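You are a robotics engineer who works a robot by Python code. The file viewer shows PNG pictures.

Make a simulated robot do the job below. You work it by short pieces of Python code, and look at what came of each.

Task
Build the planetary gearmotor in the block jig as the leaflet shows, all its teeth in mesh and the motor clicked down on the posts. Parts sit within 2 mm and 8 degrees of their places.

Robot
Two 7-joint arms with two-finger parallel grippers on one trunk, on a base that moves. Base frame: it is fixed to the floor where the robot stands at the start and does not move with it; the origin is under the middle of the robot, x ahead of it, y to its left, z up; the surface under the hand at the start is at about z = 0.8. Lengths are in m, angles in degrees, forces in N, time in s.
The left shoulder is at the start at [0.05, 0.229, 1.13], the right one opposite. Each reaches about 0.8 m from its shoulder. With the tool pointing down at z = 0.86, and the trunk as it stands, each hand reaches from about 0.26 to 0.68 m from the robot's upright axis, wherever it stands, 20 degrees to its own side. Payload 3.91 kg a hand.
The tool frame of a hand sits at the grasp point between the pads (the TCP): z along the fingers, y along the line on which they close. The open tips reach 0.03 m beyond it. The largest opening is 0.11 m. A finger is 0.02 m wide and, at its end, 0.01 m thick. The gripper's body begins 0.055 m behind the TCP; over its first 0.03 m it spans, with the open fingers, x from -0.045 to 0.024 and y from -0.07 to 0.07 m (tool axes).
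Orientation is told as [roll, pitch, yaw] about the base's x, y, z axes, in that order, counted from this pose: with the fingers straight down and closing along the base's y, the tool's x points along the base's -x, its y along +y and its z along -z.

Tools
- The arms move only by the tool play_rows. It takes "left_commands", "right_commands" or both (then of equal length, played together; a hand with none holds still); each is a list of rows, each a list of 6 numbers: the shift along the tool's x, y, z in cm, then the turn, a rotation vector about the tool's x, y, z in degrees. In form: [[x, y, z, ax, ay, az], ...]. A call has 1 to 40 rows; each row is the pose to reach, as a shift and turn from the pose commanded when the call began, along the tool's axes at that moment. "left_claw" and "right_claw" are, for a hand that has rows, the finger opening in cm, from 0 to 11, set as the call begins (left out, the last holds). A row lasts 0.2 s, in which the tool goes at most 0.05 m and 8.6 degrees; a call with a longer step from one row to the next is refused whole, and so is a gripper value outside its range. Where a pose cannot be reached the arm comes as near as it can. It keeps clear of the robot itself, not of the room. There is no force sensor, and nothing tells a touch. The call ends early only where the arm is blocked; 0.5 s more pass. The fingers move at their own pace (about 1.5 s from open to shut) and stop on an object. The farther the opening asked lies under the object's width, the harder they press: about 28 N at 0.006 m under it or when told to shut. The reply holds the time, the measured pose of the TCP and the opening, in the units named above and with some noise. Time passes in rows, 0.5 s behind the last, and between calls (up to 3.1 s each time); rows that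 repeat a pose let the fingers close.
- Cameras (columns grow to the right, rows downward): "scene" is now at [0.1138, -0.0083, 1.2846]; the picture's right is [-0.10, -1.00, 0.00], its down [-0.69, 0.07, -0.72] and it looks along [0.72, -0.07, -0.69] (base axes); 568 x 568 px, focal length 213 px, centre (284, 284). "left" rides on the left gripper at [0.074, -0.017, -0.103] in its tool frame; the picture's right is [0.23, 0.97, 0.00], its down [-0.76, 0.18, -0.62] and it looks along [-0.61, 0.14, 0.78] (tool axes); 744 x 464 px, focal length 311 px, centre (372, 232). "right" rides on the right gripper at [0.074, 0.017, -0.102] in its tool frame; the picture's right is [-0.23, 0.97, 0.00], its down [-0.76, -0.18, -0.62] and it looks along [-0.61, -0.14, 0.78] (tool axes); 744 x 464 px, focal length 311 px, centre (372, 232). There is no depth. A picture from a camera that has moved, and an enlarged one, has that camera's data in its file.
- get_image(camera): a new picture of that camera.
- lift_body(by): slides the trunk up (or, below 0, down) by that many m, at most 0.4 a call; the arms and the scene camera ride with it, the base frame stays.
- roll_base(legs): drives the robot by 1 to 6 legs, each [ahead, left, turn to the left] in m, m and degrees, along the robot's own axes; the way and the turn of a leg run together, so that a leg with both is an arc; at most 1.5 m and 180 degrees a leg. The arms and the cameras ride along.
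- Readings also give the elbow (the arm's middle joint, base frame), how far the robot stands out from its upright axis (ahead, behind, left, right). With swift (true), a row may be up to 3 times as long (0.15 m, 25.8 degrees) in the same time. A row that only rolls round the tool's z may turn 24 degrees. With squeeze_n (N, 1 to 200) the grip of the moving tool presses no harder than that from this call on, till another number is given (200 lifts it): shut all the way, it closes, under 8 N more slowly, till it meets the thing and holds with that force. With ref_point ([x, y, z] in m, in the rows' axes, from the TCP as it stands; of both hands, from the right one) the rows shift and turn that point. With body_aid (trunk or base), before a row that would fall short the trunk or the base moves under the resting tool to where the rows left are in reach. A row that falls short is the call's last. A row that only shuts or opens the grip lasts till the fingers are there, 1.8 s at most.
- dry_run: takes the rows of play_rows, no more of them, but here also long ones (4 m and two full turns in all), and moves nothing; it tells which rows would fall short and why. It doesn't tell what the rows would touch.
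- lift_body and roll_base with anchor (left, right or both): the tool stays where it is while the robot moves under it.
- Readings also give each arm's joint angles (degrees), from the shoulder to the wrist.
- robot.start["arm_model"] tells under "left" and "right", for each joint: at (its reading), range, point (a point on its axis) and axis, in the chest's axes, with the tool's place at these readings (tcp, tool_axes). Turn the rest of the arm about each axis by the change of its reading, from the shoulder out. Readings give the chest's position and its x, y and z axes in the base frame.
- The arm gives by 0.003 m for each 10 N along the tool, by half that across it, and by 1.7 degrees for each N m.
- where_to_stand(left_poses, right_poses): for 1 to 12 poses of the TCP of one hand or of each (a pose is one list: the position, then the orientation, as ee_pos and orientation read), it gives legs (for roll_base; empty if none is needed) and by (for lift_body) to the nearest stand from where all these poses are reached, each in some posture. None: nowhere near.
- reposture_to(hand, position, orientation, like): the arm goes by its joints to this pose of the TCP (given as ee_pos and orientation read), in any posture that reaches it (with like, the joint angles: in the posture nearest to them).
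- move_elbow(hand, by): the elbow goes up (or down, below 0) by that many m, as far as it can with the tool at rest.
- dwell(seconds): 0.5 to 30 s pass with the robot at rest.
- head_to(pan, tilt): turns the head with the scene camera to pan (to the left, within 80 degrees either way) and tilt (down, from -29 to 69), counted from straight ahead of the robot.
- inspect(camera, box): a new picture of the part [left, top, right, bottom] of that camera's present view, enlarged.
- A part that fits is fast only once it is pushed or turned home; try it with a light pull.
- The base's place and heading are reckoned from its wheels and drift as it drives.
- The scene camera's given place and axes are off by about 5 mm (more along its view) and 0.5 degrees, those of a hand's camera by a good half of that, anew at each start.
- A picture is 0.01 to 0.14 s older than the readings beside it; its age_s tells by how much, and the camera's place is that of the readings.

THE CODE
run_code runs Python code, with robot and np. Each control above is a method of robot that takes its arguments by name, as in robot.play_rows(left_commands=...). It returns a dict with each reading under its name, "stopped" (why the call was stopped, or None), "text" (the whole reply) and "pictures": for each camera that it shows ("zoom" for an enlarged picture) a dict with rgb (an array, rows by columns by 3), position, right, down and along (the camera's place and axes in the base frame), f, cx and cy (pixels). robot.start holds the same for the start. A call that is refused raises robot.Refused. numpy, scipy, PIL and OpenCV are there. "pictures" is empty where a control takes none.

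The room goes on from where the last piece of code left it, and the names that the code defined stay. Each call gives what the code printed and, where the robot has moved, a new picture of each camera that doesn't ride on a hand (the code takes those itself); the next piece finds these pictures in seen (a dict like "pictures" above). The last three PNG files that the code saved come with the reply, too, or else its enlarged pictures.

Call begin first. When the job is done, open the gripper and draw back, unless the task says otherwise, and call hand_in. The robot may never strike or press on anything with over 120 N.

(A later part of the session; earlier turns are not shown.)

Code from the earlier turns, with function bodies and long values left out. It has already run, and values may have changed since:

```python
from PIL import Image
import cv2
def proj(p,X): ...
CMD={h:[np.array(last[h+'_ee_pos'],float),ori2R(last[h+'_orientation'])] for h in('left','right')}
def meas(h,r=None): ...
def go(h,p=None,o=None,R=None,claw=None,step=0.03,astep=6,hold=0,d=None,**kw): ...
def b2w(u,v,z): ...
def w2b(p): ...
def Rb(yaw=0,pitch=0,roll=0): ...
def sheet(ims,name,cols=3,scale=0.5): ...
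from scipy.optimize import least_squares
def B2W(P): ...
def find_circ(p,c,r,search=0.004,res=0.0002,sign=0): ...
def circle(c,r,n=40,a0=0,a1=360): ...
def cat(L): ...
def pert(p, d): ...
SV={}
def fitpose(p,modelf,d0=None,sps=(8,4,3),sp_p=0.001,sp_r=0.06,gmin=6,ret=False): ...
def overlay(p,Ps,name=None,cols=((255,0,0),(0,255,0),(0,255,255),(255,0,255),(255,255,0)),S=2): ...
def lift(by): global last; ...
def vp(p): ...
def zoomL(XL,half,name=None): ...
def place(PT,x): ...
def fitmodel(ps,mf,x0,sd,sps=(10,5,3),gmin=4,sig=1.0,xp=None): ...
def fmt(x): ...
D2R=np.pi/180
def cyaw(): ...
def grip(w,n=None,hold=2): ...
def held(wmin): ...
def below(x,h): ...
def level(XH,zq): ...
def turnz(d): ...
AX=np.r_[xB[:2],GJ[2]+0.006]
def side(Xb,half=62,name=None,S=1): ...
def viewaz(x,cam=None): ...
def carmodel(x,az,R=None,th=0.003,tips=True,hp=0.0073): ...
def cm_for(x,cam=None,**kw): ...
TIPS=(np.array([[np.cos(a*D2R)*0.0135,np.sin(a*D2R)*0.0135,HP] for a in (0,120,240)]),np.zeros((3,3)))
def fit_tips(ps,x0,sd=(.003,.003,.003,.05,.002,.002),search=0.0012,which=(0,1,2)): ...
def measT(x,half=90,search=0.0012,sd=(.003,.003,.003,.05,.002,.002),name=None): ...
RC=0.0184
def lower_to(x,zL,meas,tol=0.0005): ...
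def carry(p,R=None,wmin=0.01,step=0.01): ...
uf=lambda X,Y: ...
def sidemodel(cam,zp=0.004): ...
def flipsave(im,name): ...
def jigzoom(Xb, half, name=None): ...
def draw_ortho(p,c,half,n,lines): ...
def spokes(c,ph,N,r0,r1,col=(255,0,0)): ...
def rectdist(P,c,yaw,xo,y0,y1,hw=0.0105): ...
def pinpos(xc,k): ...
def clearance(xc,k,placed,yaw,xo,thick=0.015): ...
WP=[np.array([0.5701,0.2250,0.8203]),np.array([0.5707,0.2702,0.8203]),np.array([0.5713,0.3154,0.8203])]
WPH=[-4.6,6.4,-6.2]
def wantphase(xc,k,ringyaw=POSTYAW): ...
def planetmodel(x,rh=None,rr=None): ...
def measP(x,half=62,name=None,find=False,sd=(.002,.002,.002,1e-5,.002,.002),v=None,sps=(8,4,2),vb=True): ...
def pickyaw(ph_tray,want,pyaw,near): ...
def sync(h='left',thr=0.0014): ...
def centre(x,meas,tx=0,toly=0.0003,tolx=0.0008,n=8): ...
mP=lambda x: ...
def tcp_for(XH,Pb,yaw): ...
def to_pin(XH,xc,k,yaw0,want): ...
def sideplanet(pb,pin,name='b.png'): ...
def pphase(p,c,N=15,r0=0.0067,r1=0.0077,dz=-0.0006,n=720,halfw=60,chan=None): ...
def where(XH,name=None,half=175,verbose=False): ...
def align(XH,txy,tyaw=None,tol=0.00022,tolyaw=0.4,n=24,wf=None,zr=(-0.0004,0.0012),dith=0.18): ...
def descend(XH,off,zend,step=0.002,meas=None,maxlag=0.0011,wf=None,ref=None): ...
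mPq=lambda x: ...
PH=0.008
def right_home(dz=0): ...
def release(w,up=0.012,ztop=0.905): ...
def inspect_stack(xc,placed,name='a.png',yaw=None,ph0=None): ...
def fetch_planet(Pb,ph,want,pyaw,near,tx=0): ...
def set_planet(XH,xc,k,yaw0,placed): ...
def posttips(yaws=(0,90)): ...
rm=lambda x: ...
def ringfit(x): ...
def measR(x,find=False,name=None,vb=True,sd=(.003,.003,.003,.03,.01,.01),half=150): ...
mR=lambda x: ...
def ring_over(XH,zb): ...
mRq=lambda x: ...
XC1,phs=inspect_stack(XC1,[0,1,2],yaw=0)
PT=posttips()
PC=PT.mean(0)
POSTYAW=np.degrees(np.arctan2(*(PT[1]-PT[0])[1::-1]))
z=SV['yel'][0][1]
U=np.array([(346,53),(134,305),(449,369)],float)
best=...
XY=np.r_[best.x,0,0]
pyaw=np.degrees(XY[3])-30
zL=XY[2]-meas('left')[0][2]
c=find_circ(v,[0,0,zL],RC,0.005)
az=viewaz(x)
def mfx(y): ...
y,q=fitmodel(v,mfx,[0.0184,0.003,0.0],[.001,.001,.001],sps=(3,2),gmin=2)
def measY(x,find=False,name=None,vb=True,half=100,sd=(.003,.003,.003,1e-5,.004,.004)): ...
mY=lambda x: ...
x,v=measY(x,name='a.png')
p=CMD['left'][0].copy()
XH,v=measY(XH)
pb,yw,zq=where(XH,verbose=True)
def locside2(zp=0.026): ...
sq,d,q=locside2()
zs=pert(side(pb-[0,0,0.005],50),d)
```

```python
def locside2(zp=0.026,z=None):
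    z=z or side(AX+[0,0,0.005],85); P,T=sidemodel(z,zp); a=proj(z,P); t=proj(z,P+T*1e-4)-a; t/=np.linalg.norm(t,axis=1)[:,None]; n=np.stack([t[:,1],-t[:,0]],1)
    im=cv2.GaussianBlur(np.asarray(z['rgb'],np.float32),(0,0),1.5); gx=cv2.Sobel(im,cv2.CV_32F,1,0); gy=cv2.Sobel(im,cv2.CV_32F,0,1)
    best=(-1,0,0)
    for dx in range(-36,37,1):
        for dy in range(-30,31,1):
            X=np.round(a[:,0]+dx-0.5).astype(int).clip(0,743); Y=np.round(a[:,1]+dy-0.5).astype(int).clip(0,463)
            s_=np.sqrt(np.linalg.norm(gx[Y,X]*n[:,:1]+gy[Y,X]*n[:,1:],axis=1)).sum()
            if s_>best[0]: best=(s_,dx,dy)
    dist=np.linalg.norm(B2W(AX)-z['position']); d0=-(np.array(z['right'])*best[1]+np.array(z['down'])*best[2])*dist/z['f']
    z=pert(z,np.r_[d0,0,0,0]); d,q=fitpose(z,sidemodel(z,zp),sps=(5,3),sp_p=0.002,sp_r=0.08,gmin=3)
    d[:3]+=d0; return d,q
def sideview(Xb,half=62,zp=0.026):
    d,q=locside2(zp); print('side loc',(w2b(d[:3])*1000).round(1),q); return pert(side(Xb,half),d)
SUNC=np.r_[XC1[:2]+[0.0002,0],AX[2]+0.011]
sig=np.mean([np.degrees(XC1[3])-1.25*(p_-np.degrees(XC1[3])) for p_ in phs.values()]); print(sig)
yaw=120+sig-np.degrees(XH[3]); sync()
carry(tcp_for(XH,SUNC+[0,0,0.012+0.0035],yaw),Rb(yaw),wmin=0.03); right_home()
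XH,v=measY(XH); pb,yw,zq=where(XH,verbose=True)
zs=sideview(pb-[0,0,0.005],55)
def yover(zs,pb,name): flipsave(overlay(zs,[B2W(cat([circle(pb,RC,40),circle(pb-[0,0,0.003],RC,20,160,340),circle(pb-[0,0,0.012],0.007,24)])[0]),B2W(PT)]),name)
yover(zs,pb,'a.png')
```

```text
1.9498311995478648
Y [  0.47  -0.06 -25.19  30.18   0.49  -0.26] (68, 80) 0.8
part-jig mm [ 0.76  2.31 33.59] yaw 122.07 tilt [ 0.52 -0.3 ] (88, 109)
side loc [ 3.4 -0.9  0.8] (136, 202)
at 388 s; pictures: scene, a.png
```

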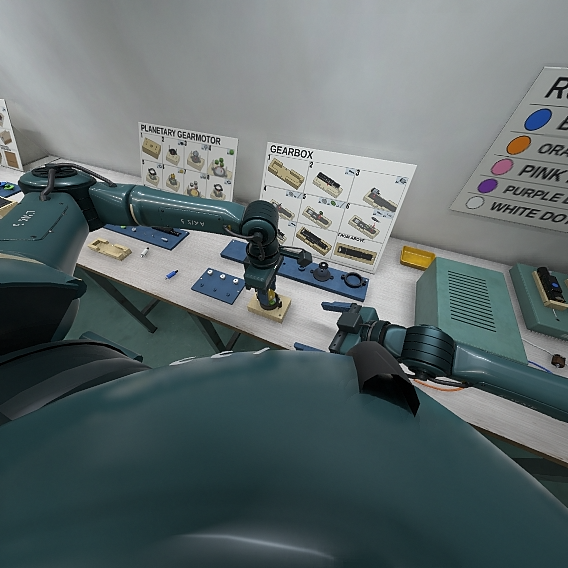

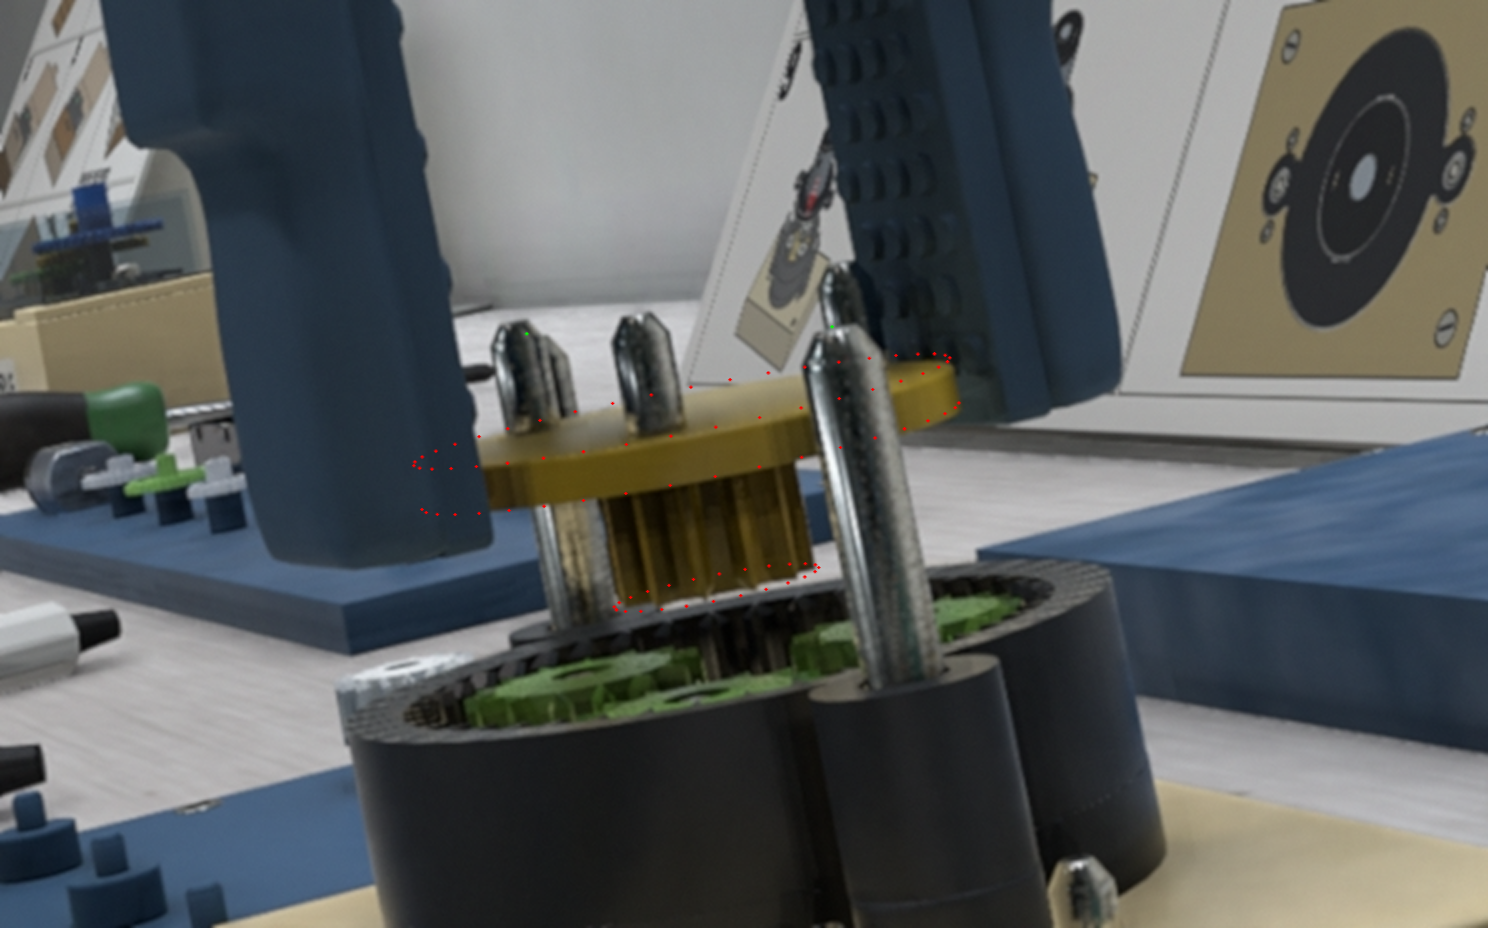

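```python
XH[0]+=0.00012; XH[2]-=0.0002
level(XH,zq); lift(-0.002)
pb,yw,zq=align(below(XH,0.012),SUNC,120+sig,tolyaw=0.6,tol=0.0002)
mYq=lambda x:measY(x,vb=False,sd=(.003,.003,.003,1e-5,.02,.02))
XH,pb,yw,zq=descend(XH,0.012,AX[2]+0.0052,step=0.0015,meas=mYq,ref=SUNC,maxlag=0.0012)
measY(XH,name='a.png'); side(AX+[0,0,0.015],55,'b.png',S=2);
```

```text
align [np.float64(2.59), np.float64(0.41), np.float64(0.46), np.float64(0.38), np.float64(0.32), np.float64(0.29), np.float64(0.69), np.float64(0.76), np.float64(0.85), np.float64(0.23)] left [-0.13  0.18] yaw 121.98 z 13.78
  down [-0.13 -0.45 11.97] 122.5 in hand [  0.4   -0.07 -25.05  30.62   0.59  -0.11]
  down [-0.15 -0.27 10.56] 122.4 in hand [  0.44  -0.07 -25.12  30.54   0.6   -0.18]
  down [-0.05 -0.3   9.62] 122.5 in hand [  0.41  -0.07 -25.07  30.56   0.55  -0.1 ]
  down [ 0.11 -0.29  8.21] 122.4 in hand [  0.43  -0.07 -25.11  30.55   0.59  -0.13]
  down [ 0.04 -0.32  6.71] 122.3 in hand [  0.43  -0.07 -25.1   30.49   0.55  -0.14]
  down [-0.02  0.15  5.26] 122.0 in hand [  0.41  -0.08 -25.05  30.22   0.54  -0.08]
Y [  0.41  -0.08 -25.05  30.21   0.55  -0.08] (69, 80) 1.3
at 396 s; pictures: scene, a.png, b.png
```

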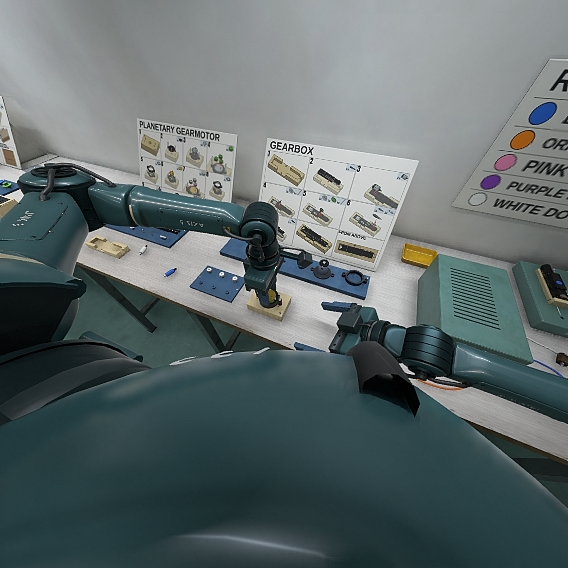

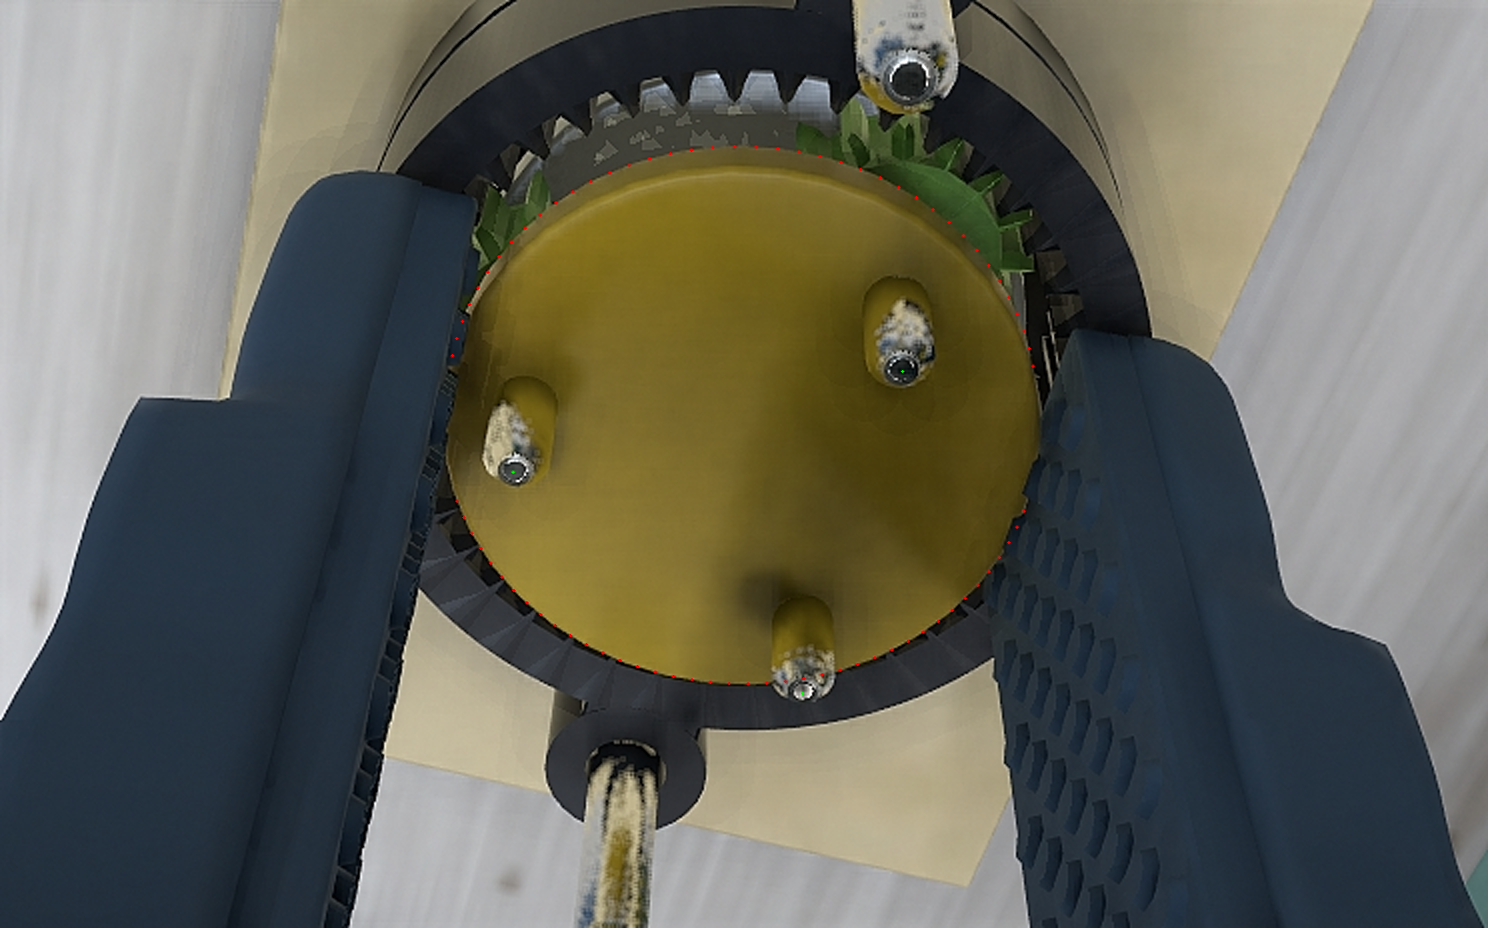

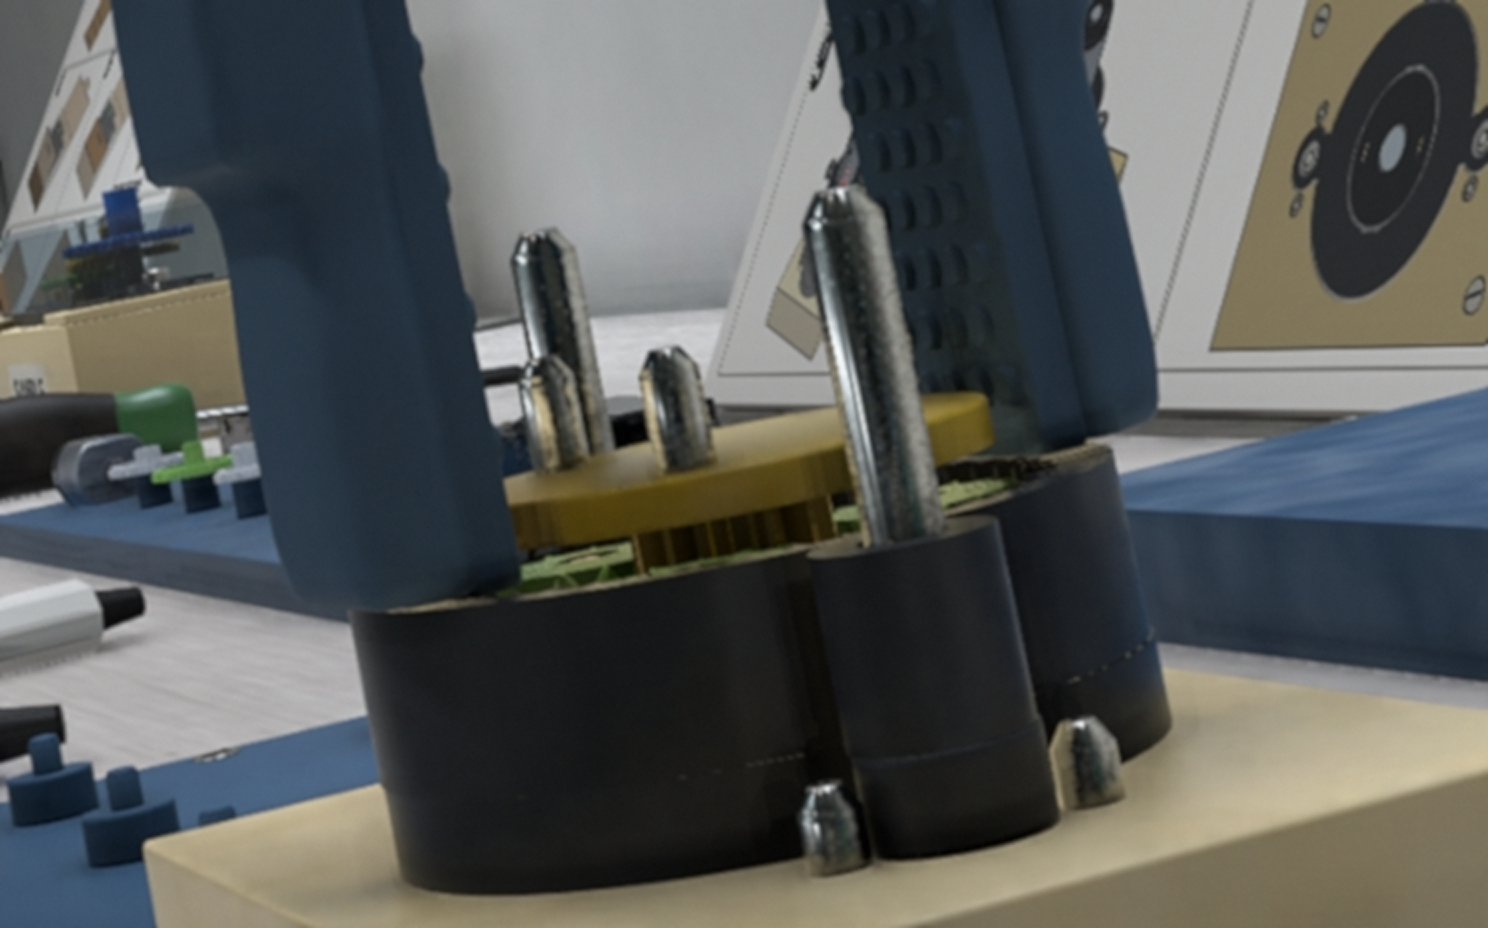

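```python
release(4.2,up=0.015,ztop=0.91); right_home()
x0=np.r_[SUNC[:2],AX[2]+0.015,2*D2R,0,0]
def inspect_yellow(x0,yaws=(90,0)):
    zs_=[]
    for y_ in yaws:
        go('left',p=b2w(AX[0],AX[1],0.915),R=Rb(y_),claw=7,hold=1,verbose=False)
        zs_.append(jigzoom(x0[:3]+[0,0,0.004],70)[1])
    x,e=fit_tips(zs_,x0,sd=(.001,.001,.001,.05,.01,.01),search=0.0013); print('yellow',fmt(x-np.r_[AX,0,0,0]),e)
    return x,zs_
XC2,zz=inspect_yellow(x0)
sheet([overlay(z,[place(TIPS,XC2)[0]],S=1) for z in zz],'a.png',cols=2,scale=1)
zs=sideview(AX+[0,0,0.015],55); flipsave(overlay(zs,[B2W(cat([circle(XC2[:3],RC,40),circle(np.r_[PC[:2],AX[2]+0.012],0.026,40)])[0]),B2W(PT)]),'b.png')
```

```text
width 0.0415 t 397.4
yellow [-0.9   0.32 14.87  2.75  0.02  0.25] 1.0
side loc [2.8 0.2 0.3] (149, 202)
at 403 s; pictures: scene, a.png, b.png
```

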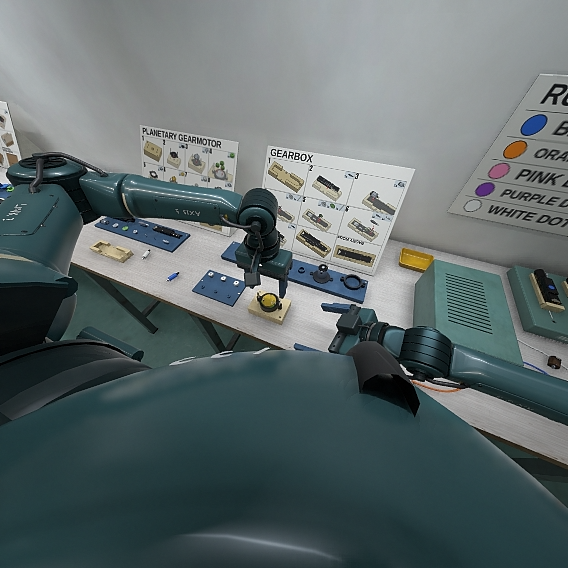

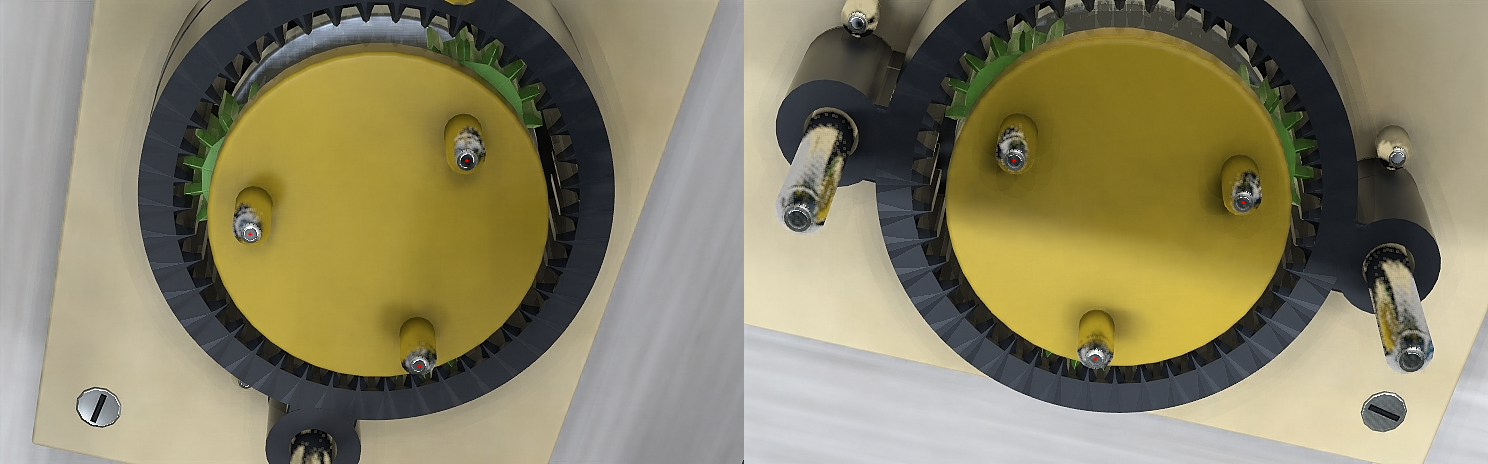

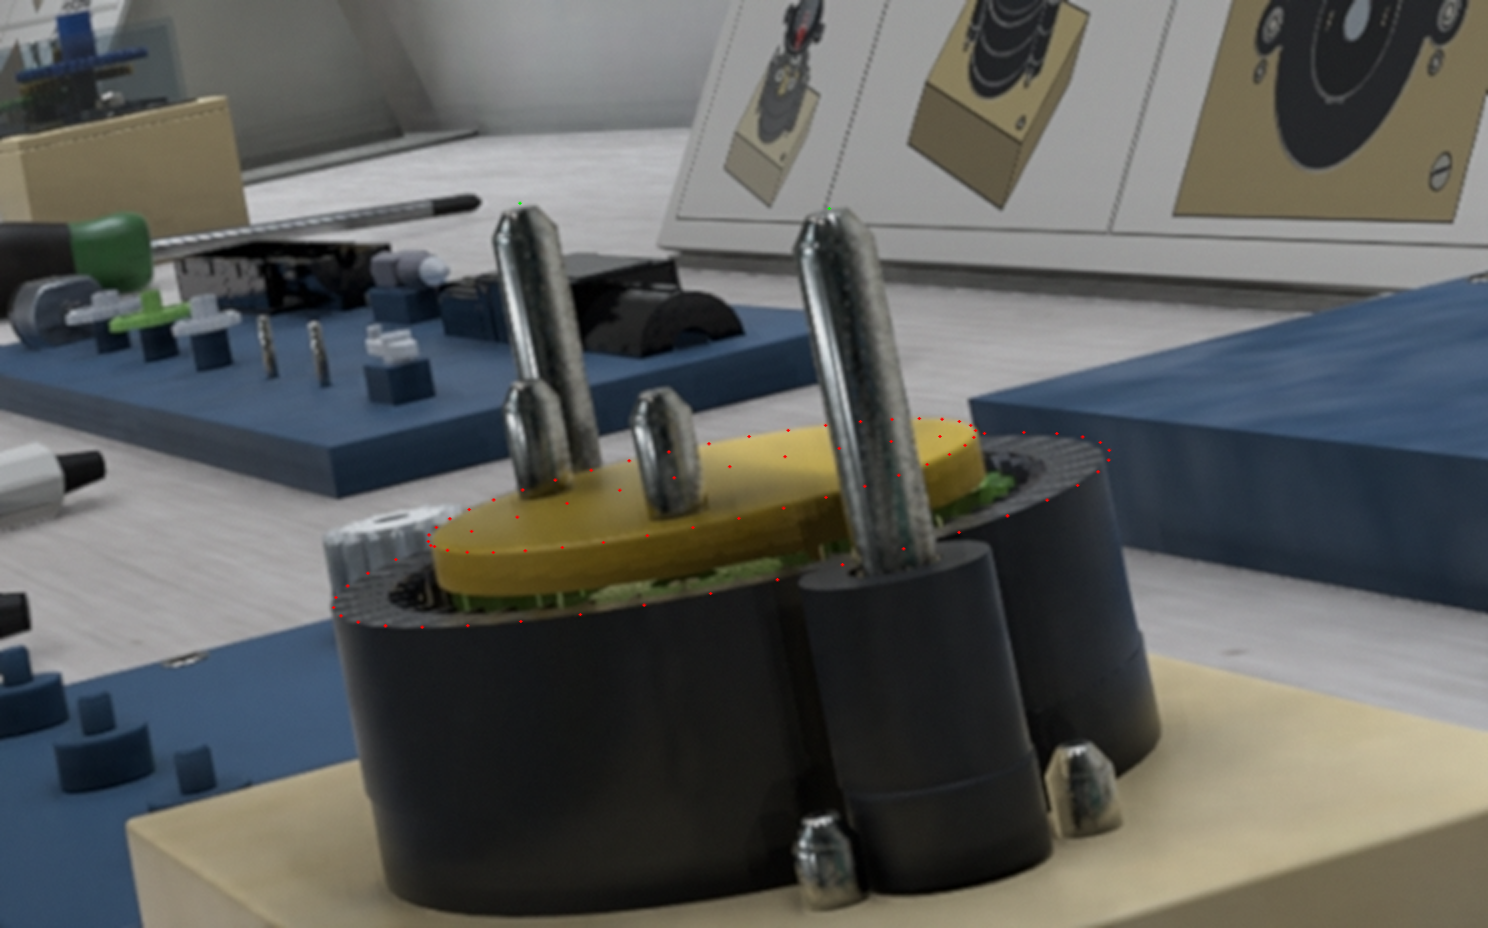

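```python
sync(); go('left',p=b2w(PC[0],PC[1],0.905),R=Rb(91.5),claw=4.4,verbose=False); sync()
ztip=AX[2]+0.0127
go('left',p=b2w(PC[0],PC[1],ztip+0.030+0.004),verbose=False)
X0=np.array([0,-0.00005,-0.030,0,0,0])
pb,yw,zq=align(X0,PC,None,tol=0.00025)
X0,pb,yw,zq=descend(X0,0,ztip,step=0.002,ref=PC)
grip(0,5,hold=6)
XH,v=measY(np.r_[0,0,-0.0277,(122.75-cyaw())*D2R,0,0],find=True); pb,yw,zq=where(XH,verbose=True)
go('left',R=turnz(120+POSTYAW-90-0.3-yw),hold=1,verbose=False)
XH,v=measY(XH,name='a.png'); pb,yw,zq=where(XH,verbose=True); print((pb-PC)*1000)
```

```text
align [np.float64(3.17), np.float64(0.51), np.float64(0.41), np.float64(0.55), np.float64(0.44), np.float64(0.34), np.float64(0.95), np.float64(1.02), np.float64(0.28)] left [ 0.19 -0.2 ] yaw 91.38 z 17.84
  down [-0.14 -0.23 15.94] 91.3 in hand [  0.    -0.05 -30.     0.     0.     0.  ]
  down [ 0.11 -0.14 13.84] 91.3 in hand [  0.    -0.05 -30.     0.     0.     0.  ]
  down [ 0.09 -0.09 12.5 ] 91.3 in hand [  0.    -0.05 -30.     0.     0.     0.  ]
width 0.0357 t 415.1
Y [  0.26  -0.07 -27.17  31.11   0.22   0.04] (71, 80) 0.9
part-jig mm [-0.34  0.14 21.14] yaw 122.51 tilt [-0.03 -0.08] (83, 104)
Y [  0.21  -0.08 -27.09  31.08   0.34   0.11] (72, 80) 1.2
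part-jig mm [-0.3   0.09 21.15] yaw 119.07 tilt [0.06 0.05] (76, 101)
[ -0.07152525   0.11048431 -18.02359629]
at 416 s; pictures: scene, a.png
```

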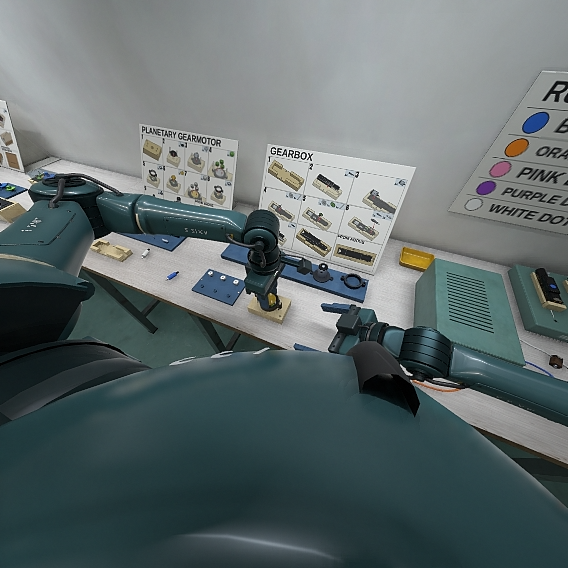

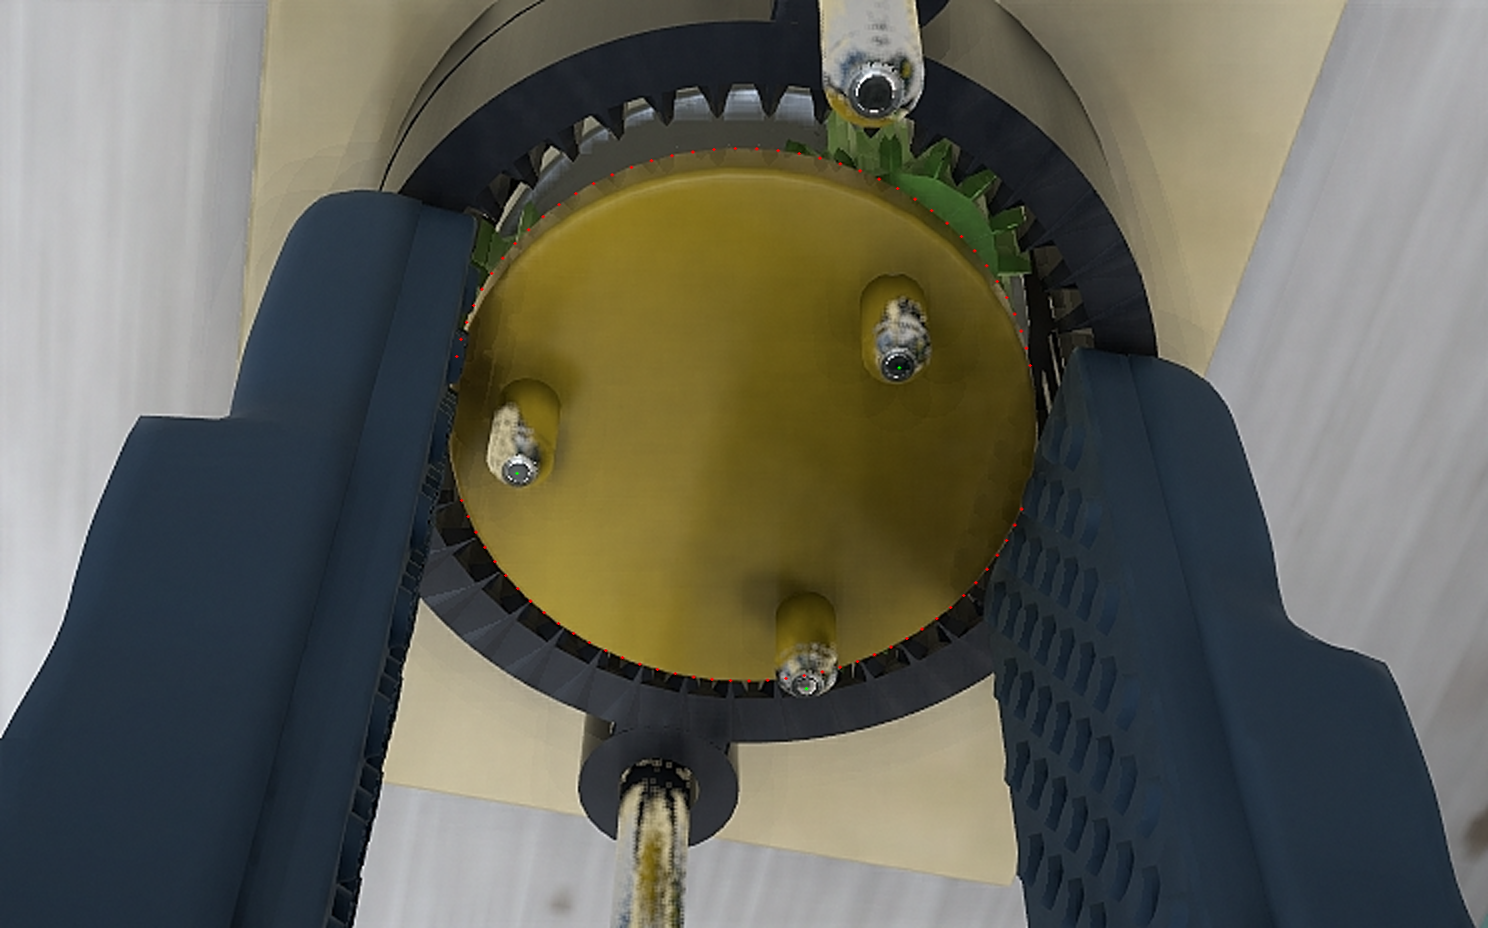

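```python
release(4.2,up=0.008,ztop=0.912); right_home()
XC2,zz=inspect_yellow(np.r_[PC[:2],AX[2]+0.015,-0.9*D2R,0,0])
sheet([overlay(z,[place(TIPS,XC2)[0]],S=1) for z in zz],'a.png',cols=2,scale=1)
CHAN=np.array([0.5,0.3,0.2])
print(wantphase(XC2,1,POSTYAW))
def wantphase(xc,k,ringyaw=None):
    ringyaw=POSTYAW if ringyaw is None else ringyaw
    th=np.degrees(xc[3])+120*k; p_=360/42; g=ringyaw+p_/2; g=g+np.round((th-g)/p_)*p_
    return (th+2.8*(g-th)+12)%24-12
XH=fetch_planet(WP[0],WPH[0],wantphase(XC2,1),105,90)
```

```text
width 0.0416 t 416.8
yellow [-0.39  0.39 14.86 -0.72 -0.07  0.26] 0.9
-0.47827996696801733
P [ -2.85  -0.48 -36.85  -9.46   0.    -0.01] (90, 96) 21.0
centred [  0.36   0.09 -38.21  -9.31   0.02  -0.01]
lowered [  0.25  -0.12 -24.4   -9.57   0.02  -0.01]
width 0.0221 t 431.9
width 0.0156 t 433.5
P [  0.16  -0.12 -23.79  -9.33   0.03  -0.01] (89, 96) 11.8
at 434 s; pictures: scene, a.png, b.png
```

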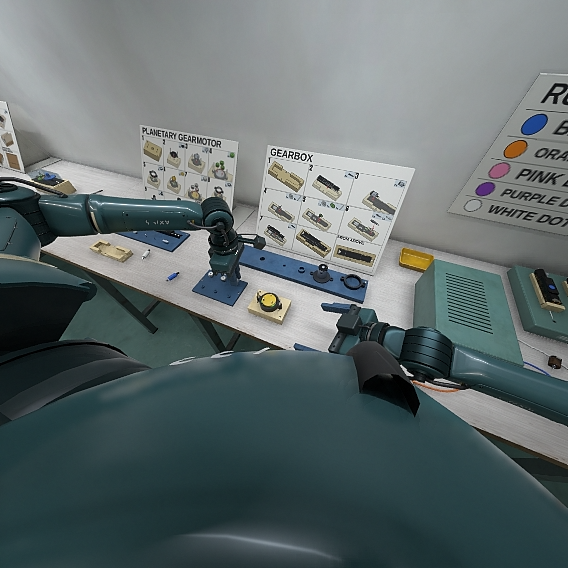

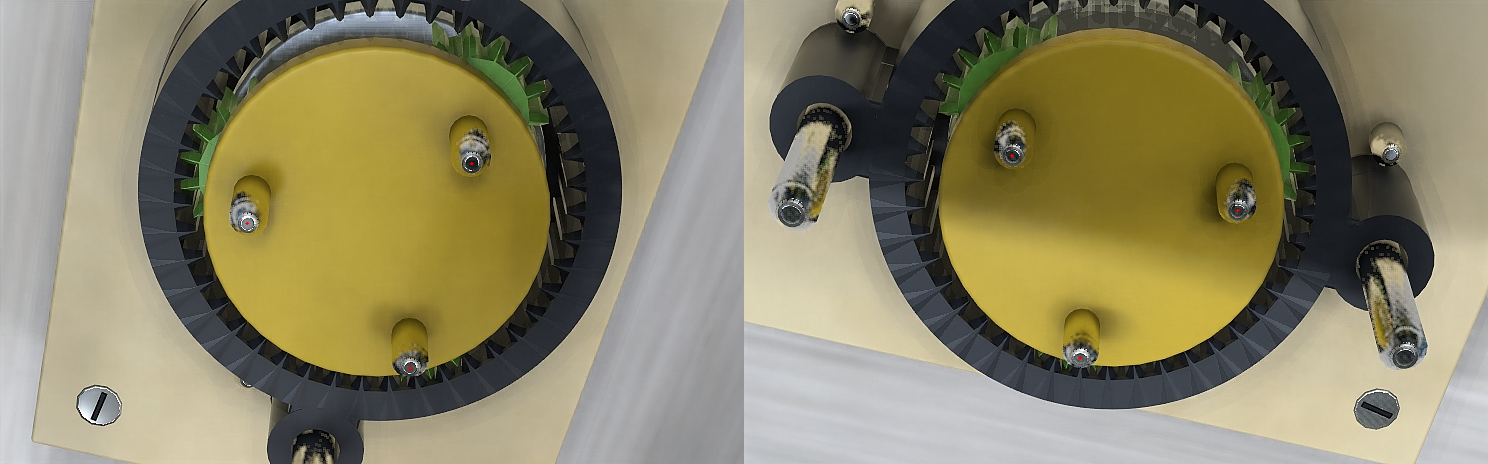

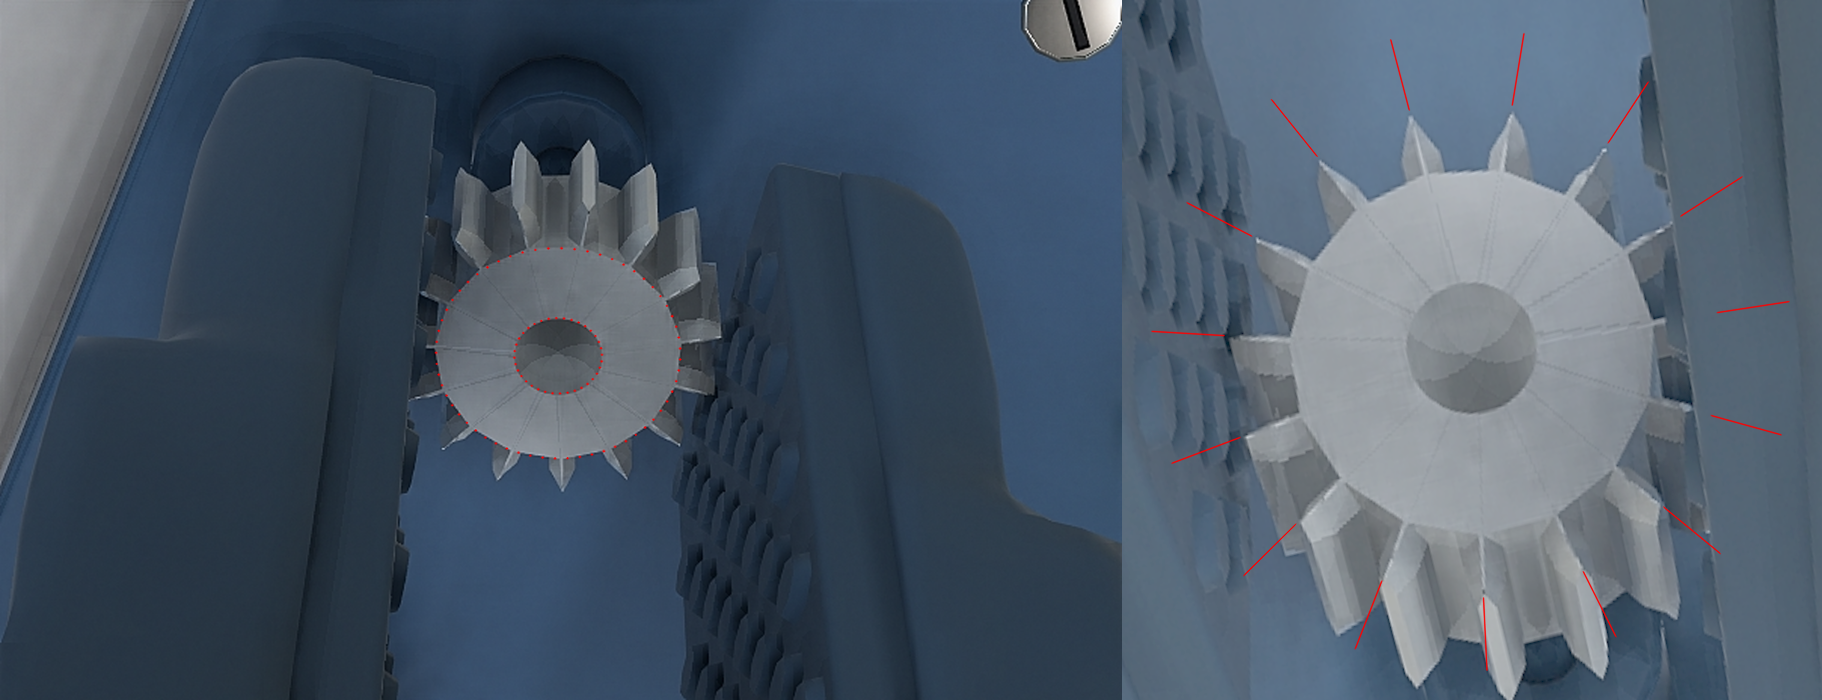

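```python
def set_planet(XH,xc,k,yaw0,placed):
    want=wantphase(xc,k); yaw,pin=to_pin(XH,xc,k,yaw0,want); ph=XH[3]
    def m(x):
        x,v=measP(x,vb=False); x[3]=ph; return x,v
    XH,v=m(XH); print('in hand',fmt(XH),'clearance mm',round(clearance(xc,k,placed,yaw,-XH[0])*1000,1))
    pb,yw,zq=where(XH); dz=pin[2]+PH+0.002-pb[2]
    if abs(dz)>0.001: lift(dz)
    pb,yw,zq=align(XH,pin)
    XH,pb,yw,zq=descend(XH,0,xc[2]+PH+0.0005,meas=m,ref=pin,maxlag=0.0013,step=0.002)
    side(pin,62,'b.png'); measP(XH,name='a.png')
    return XH,pb
XC2[4:]=0
XH,pb=set_planet(XH,XC2,1,105,[])
```

```text
place yaw 104.9
in hand [  0.19  -0.11 -23.87  -9.33   0.03  -0.01] clearance mm 3.5
align [np.float64(2.92), np.float64(0.25), np.float64(0.1)] left [-0.09  0.03] yaw 95.21 z 33.17
  down [-0.21  0.12 31.97] 95.2 in hand [  0.22  -0.1  -23.92  -9.33   0.03  -0.01]
  down [-0.16 -0.07 29.94] 95.2 in hand [  0.18  -0.12 -23.85  -9.33   0.03  -0.01]
  down [-0.18 -0.11 27.92] 95.2 in hand [  0.22  -0.11 -23.91  -9.33   0.03  -0.02]
  down [-0.06  0.12 25.9 ] 95.2 in hand [  0.2   -0.11 -23.89  -9.33   0.04  -0.02]
  down [-0.2  -0.01 24.11] 95.2 in hand [  0.18  -0.12 -23.86  -9.33   0.04  -0.02]
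  down [-0.05  0.11 23.12] 95.2 in hand [  0.13  -0.12 -23.75  -9.33   0.04  -0.02]
P [  0.13  -0.12 -23.76   2.67   0.04  -0.03] (80, 96) 12.4
at 444 s; pictures: scene, b.png, a.png
```

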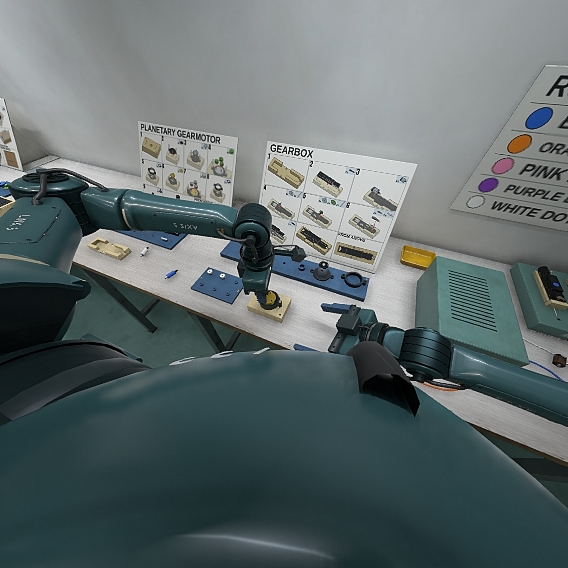

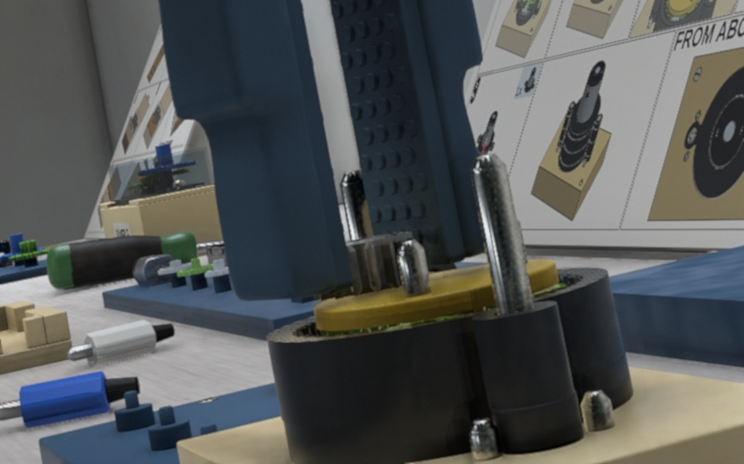

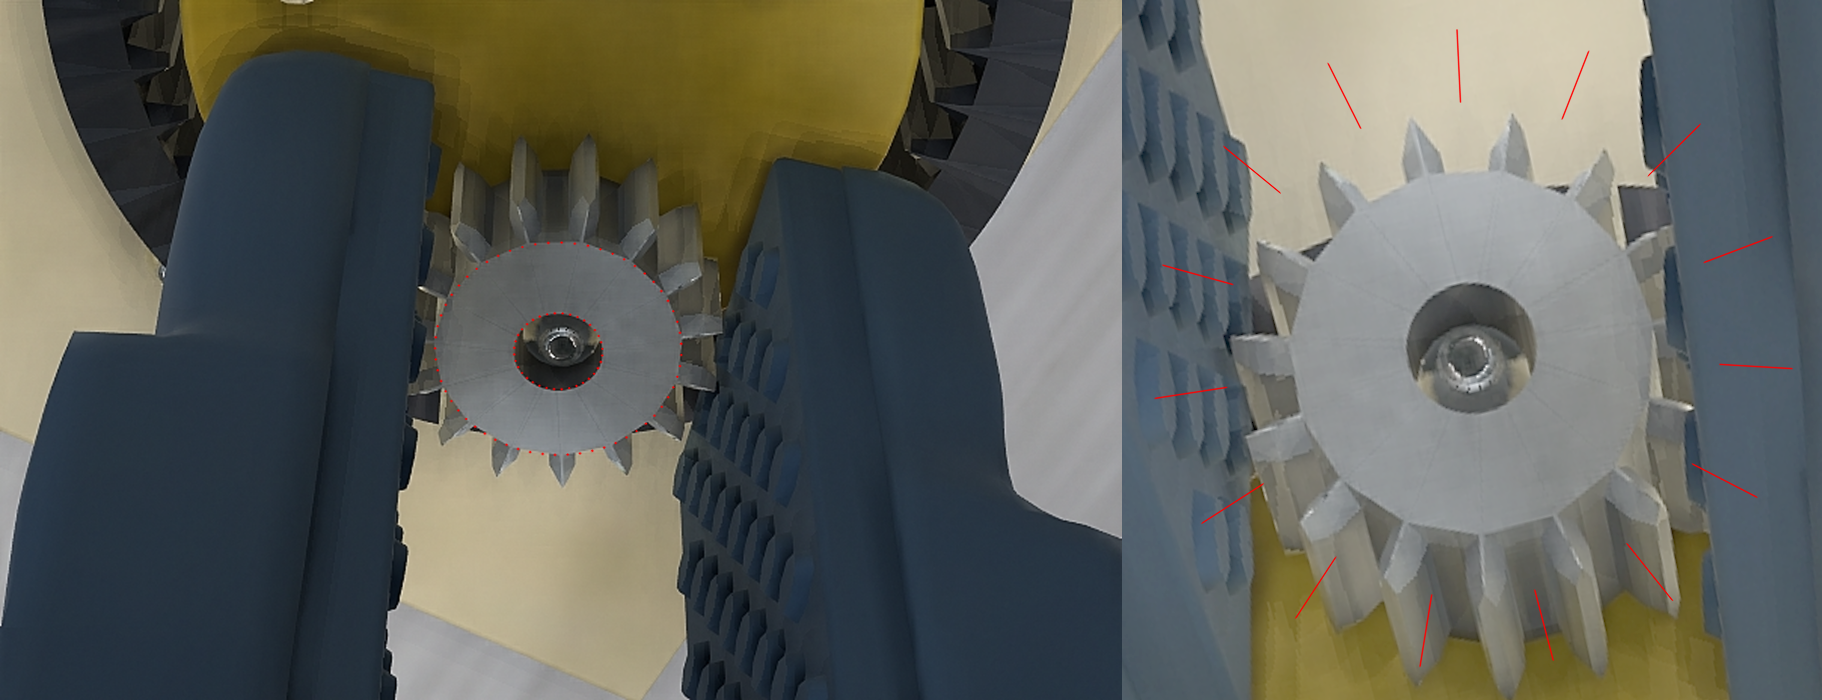

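```python
CH_TRAY=np.array([0.5,0.3,0.2]); CH_STACK=np.array([-0.6,0,1.0])
def inspect2(xc,placed,name='a.png',yaws=(90,0)):
    global CHAN
    CHAN=CH_STACK; x,zz=inspect_yellow(xc,yaws); z=zz[-1]; lines=[]; out={}
    for k in placed:
        c=pinpos(x,k); c[2]=x[2]+PH
        y,q=fitmodel(zz,planetmodel,np.r_[c,0,0,0],(.001,.001,.0005,1e-5,.003,.003),sps=(6,3,2)); ph,amp=pphase(z,y); out[k]=np.degrees(ph)
        print(' planet',k,((y[:3]-c)*1000).round(2),'phase',round(np.degrees(ph),1),'want',round(wantphase(x,k),1),q,round(amp,1)); lines+=spokes(y,ph,15,0.0085,0.0098)
    Image.fromarray(np.hstack([cv2.resize(overlay(z,[place(TIPS,x)[0]]),(1122,700)),draw_ortho(z,np.r_[AX[:2],x[2]+PH],0.027,700,lines)])).save(name)
    CHAN=CH_TRAY
    return x,out
release(2.05,ztop=0.912); right_home()
XC2,phs=inspect2(XC2,[1])
XH=fetch_planet(WP[1],WPH[1],wantphase(XC2,2),75,75)
```

```text
width 0.0201 t 444.9
yellow [-0.5   0.4  14.85 -0.08 -0.35  0.22] 0.9
 planet 1 [0.12 0.18 0.26] phase -0.6 want -1.6 (184, 192) 22.7
P [ -1.26   1.11 -37.11  -4.88  -0.     0.  ] (93, 96) 17.6
centred [  0.53  -0.28 -38.39  -4.83  -0.     0.02]
lowered [  0.42  -0.22 -24.51  -5.3   -0.     0.02]
width 0.0215 t 458.0
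width 0.0163 t 459.6
P [  0.35  -0.12 -23.76  -6.01  -0.     0.03] (93, 96) 10.5
at 460 s; pictures: scene, a.png, b.png
```

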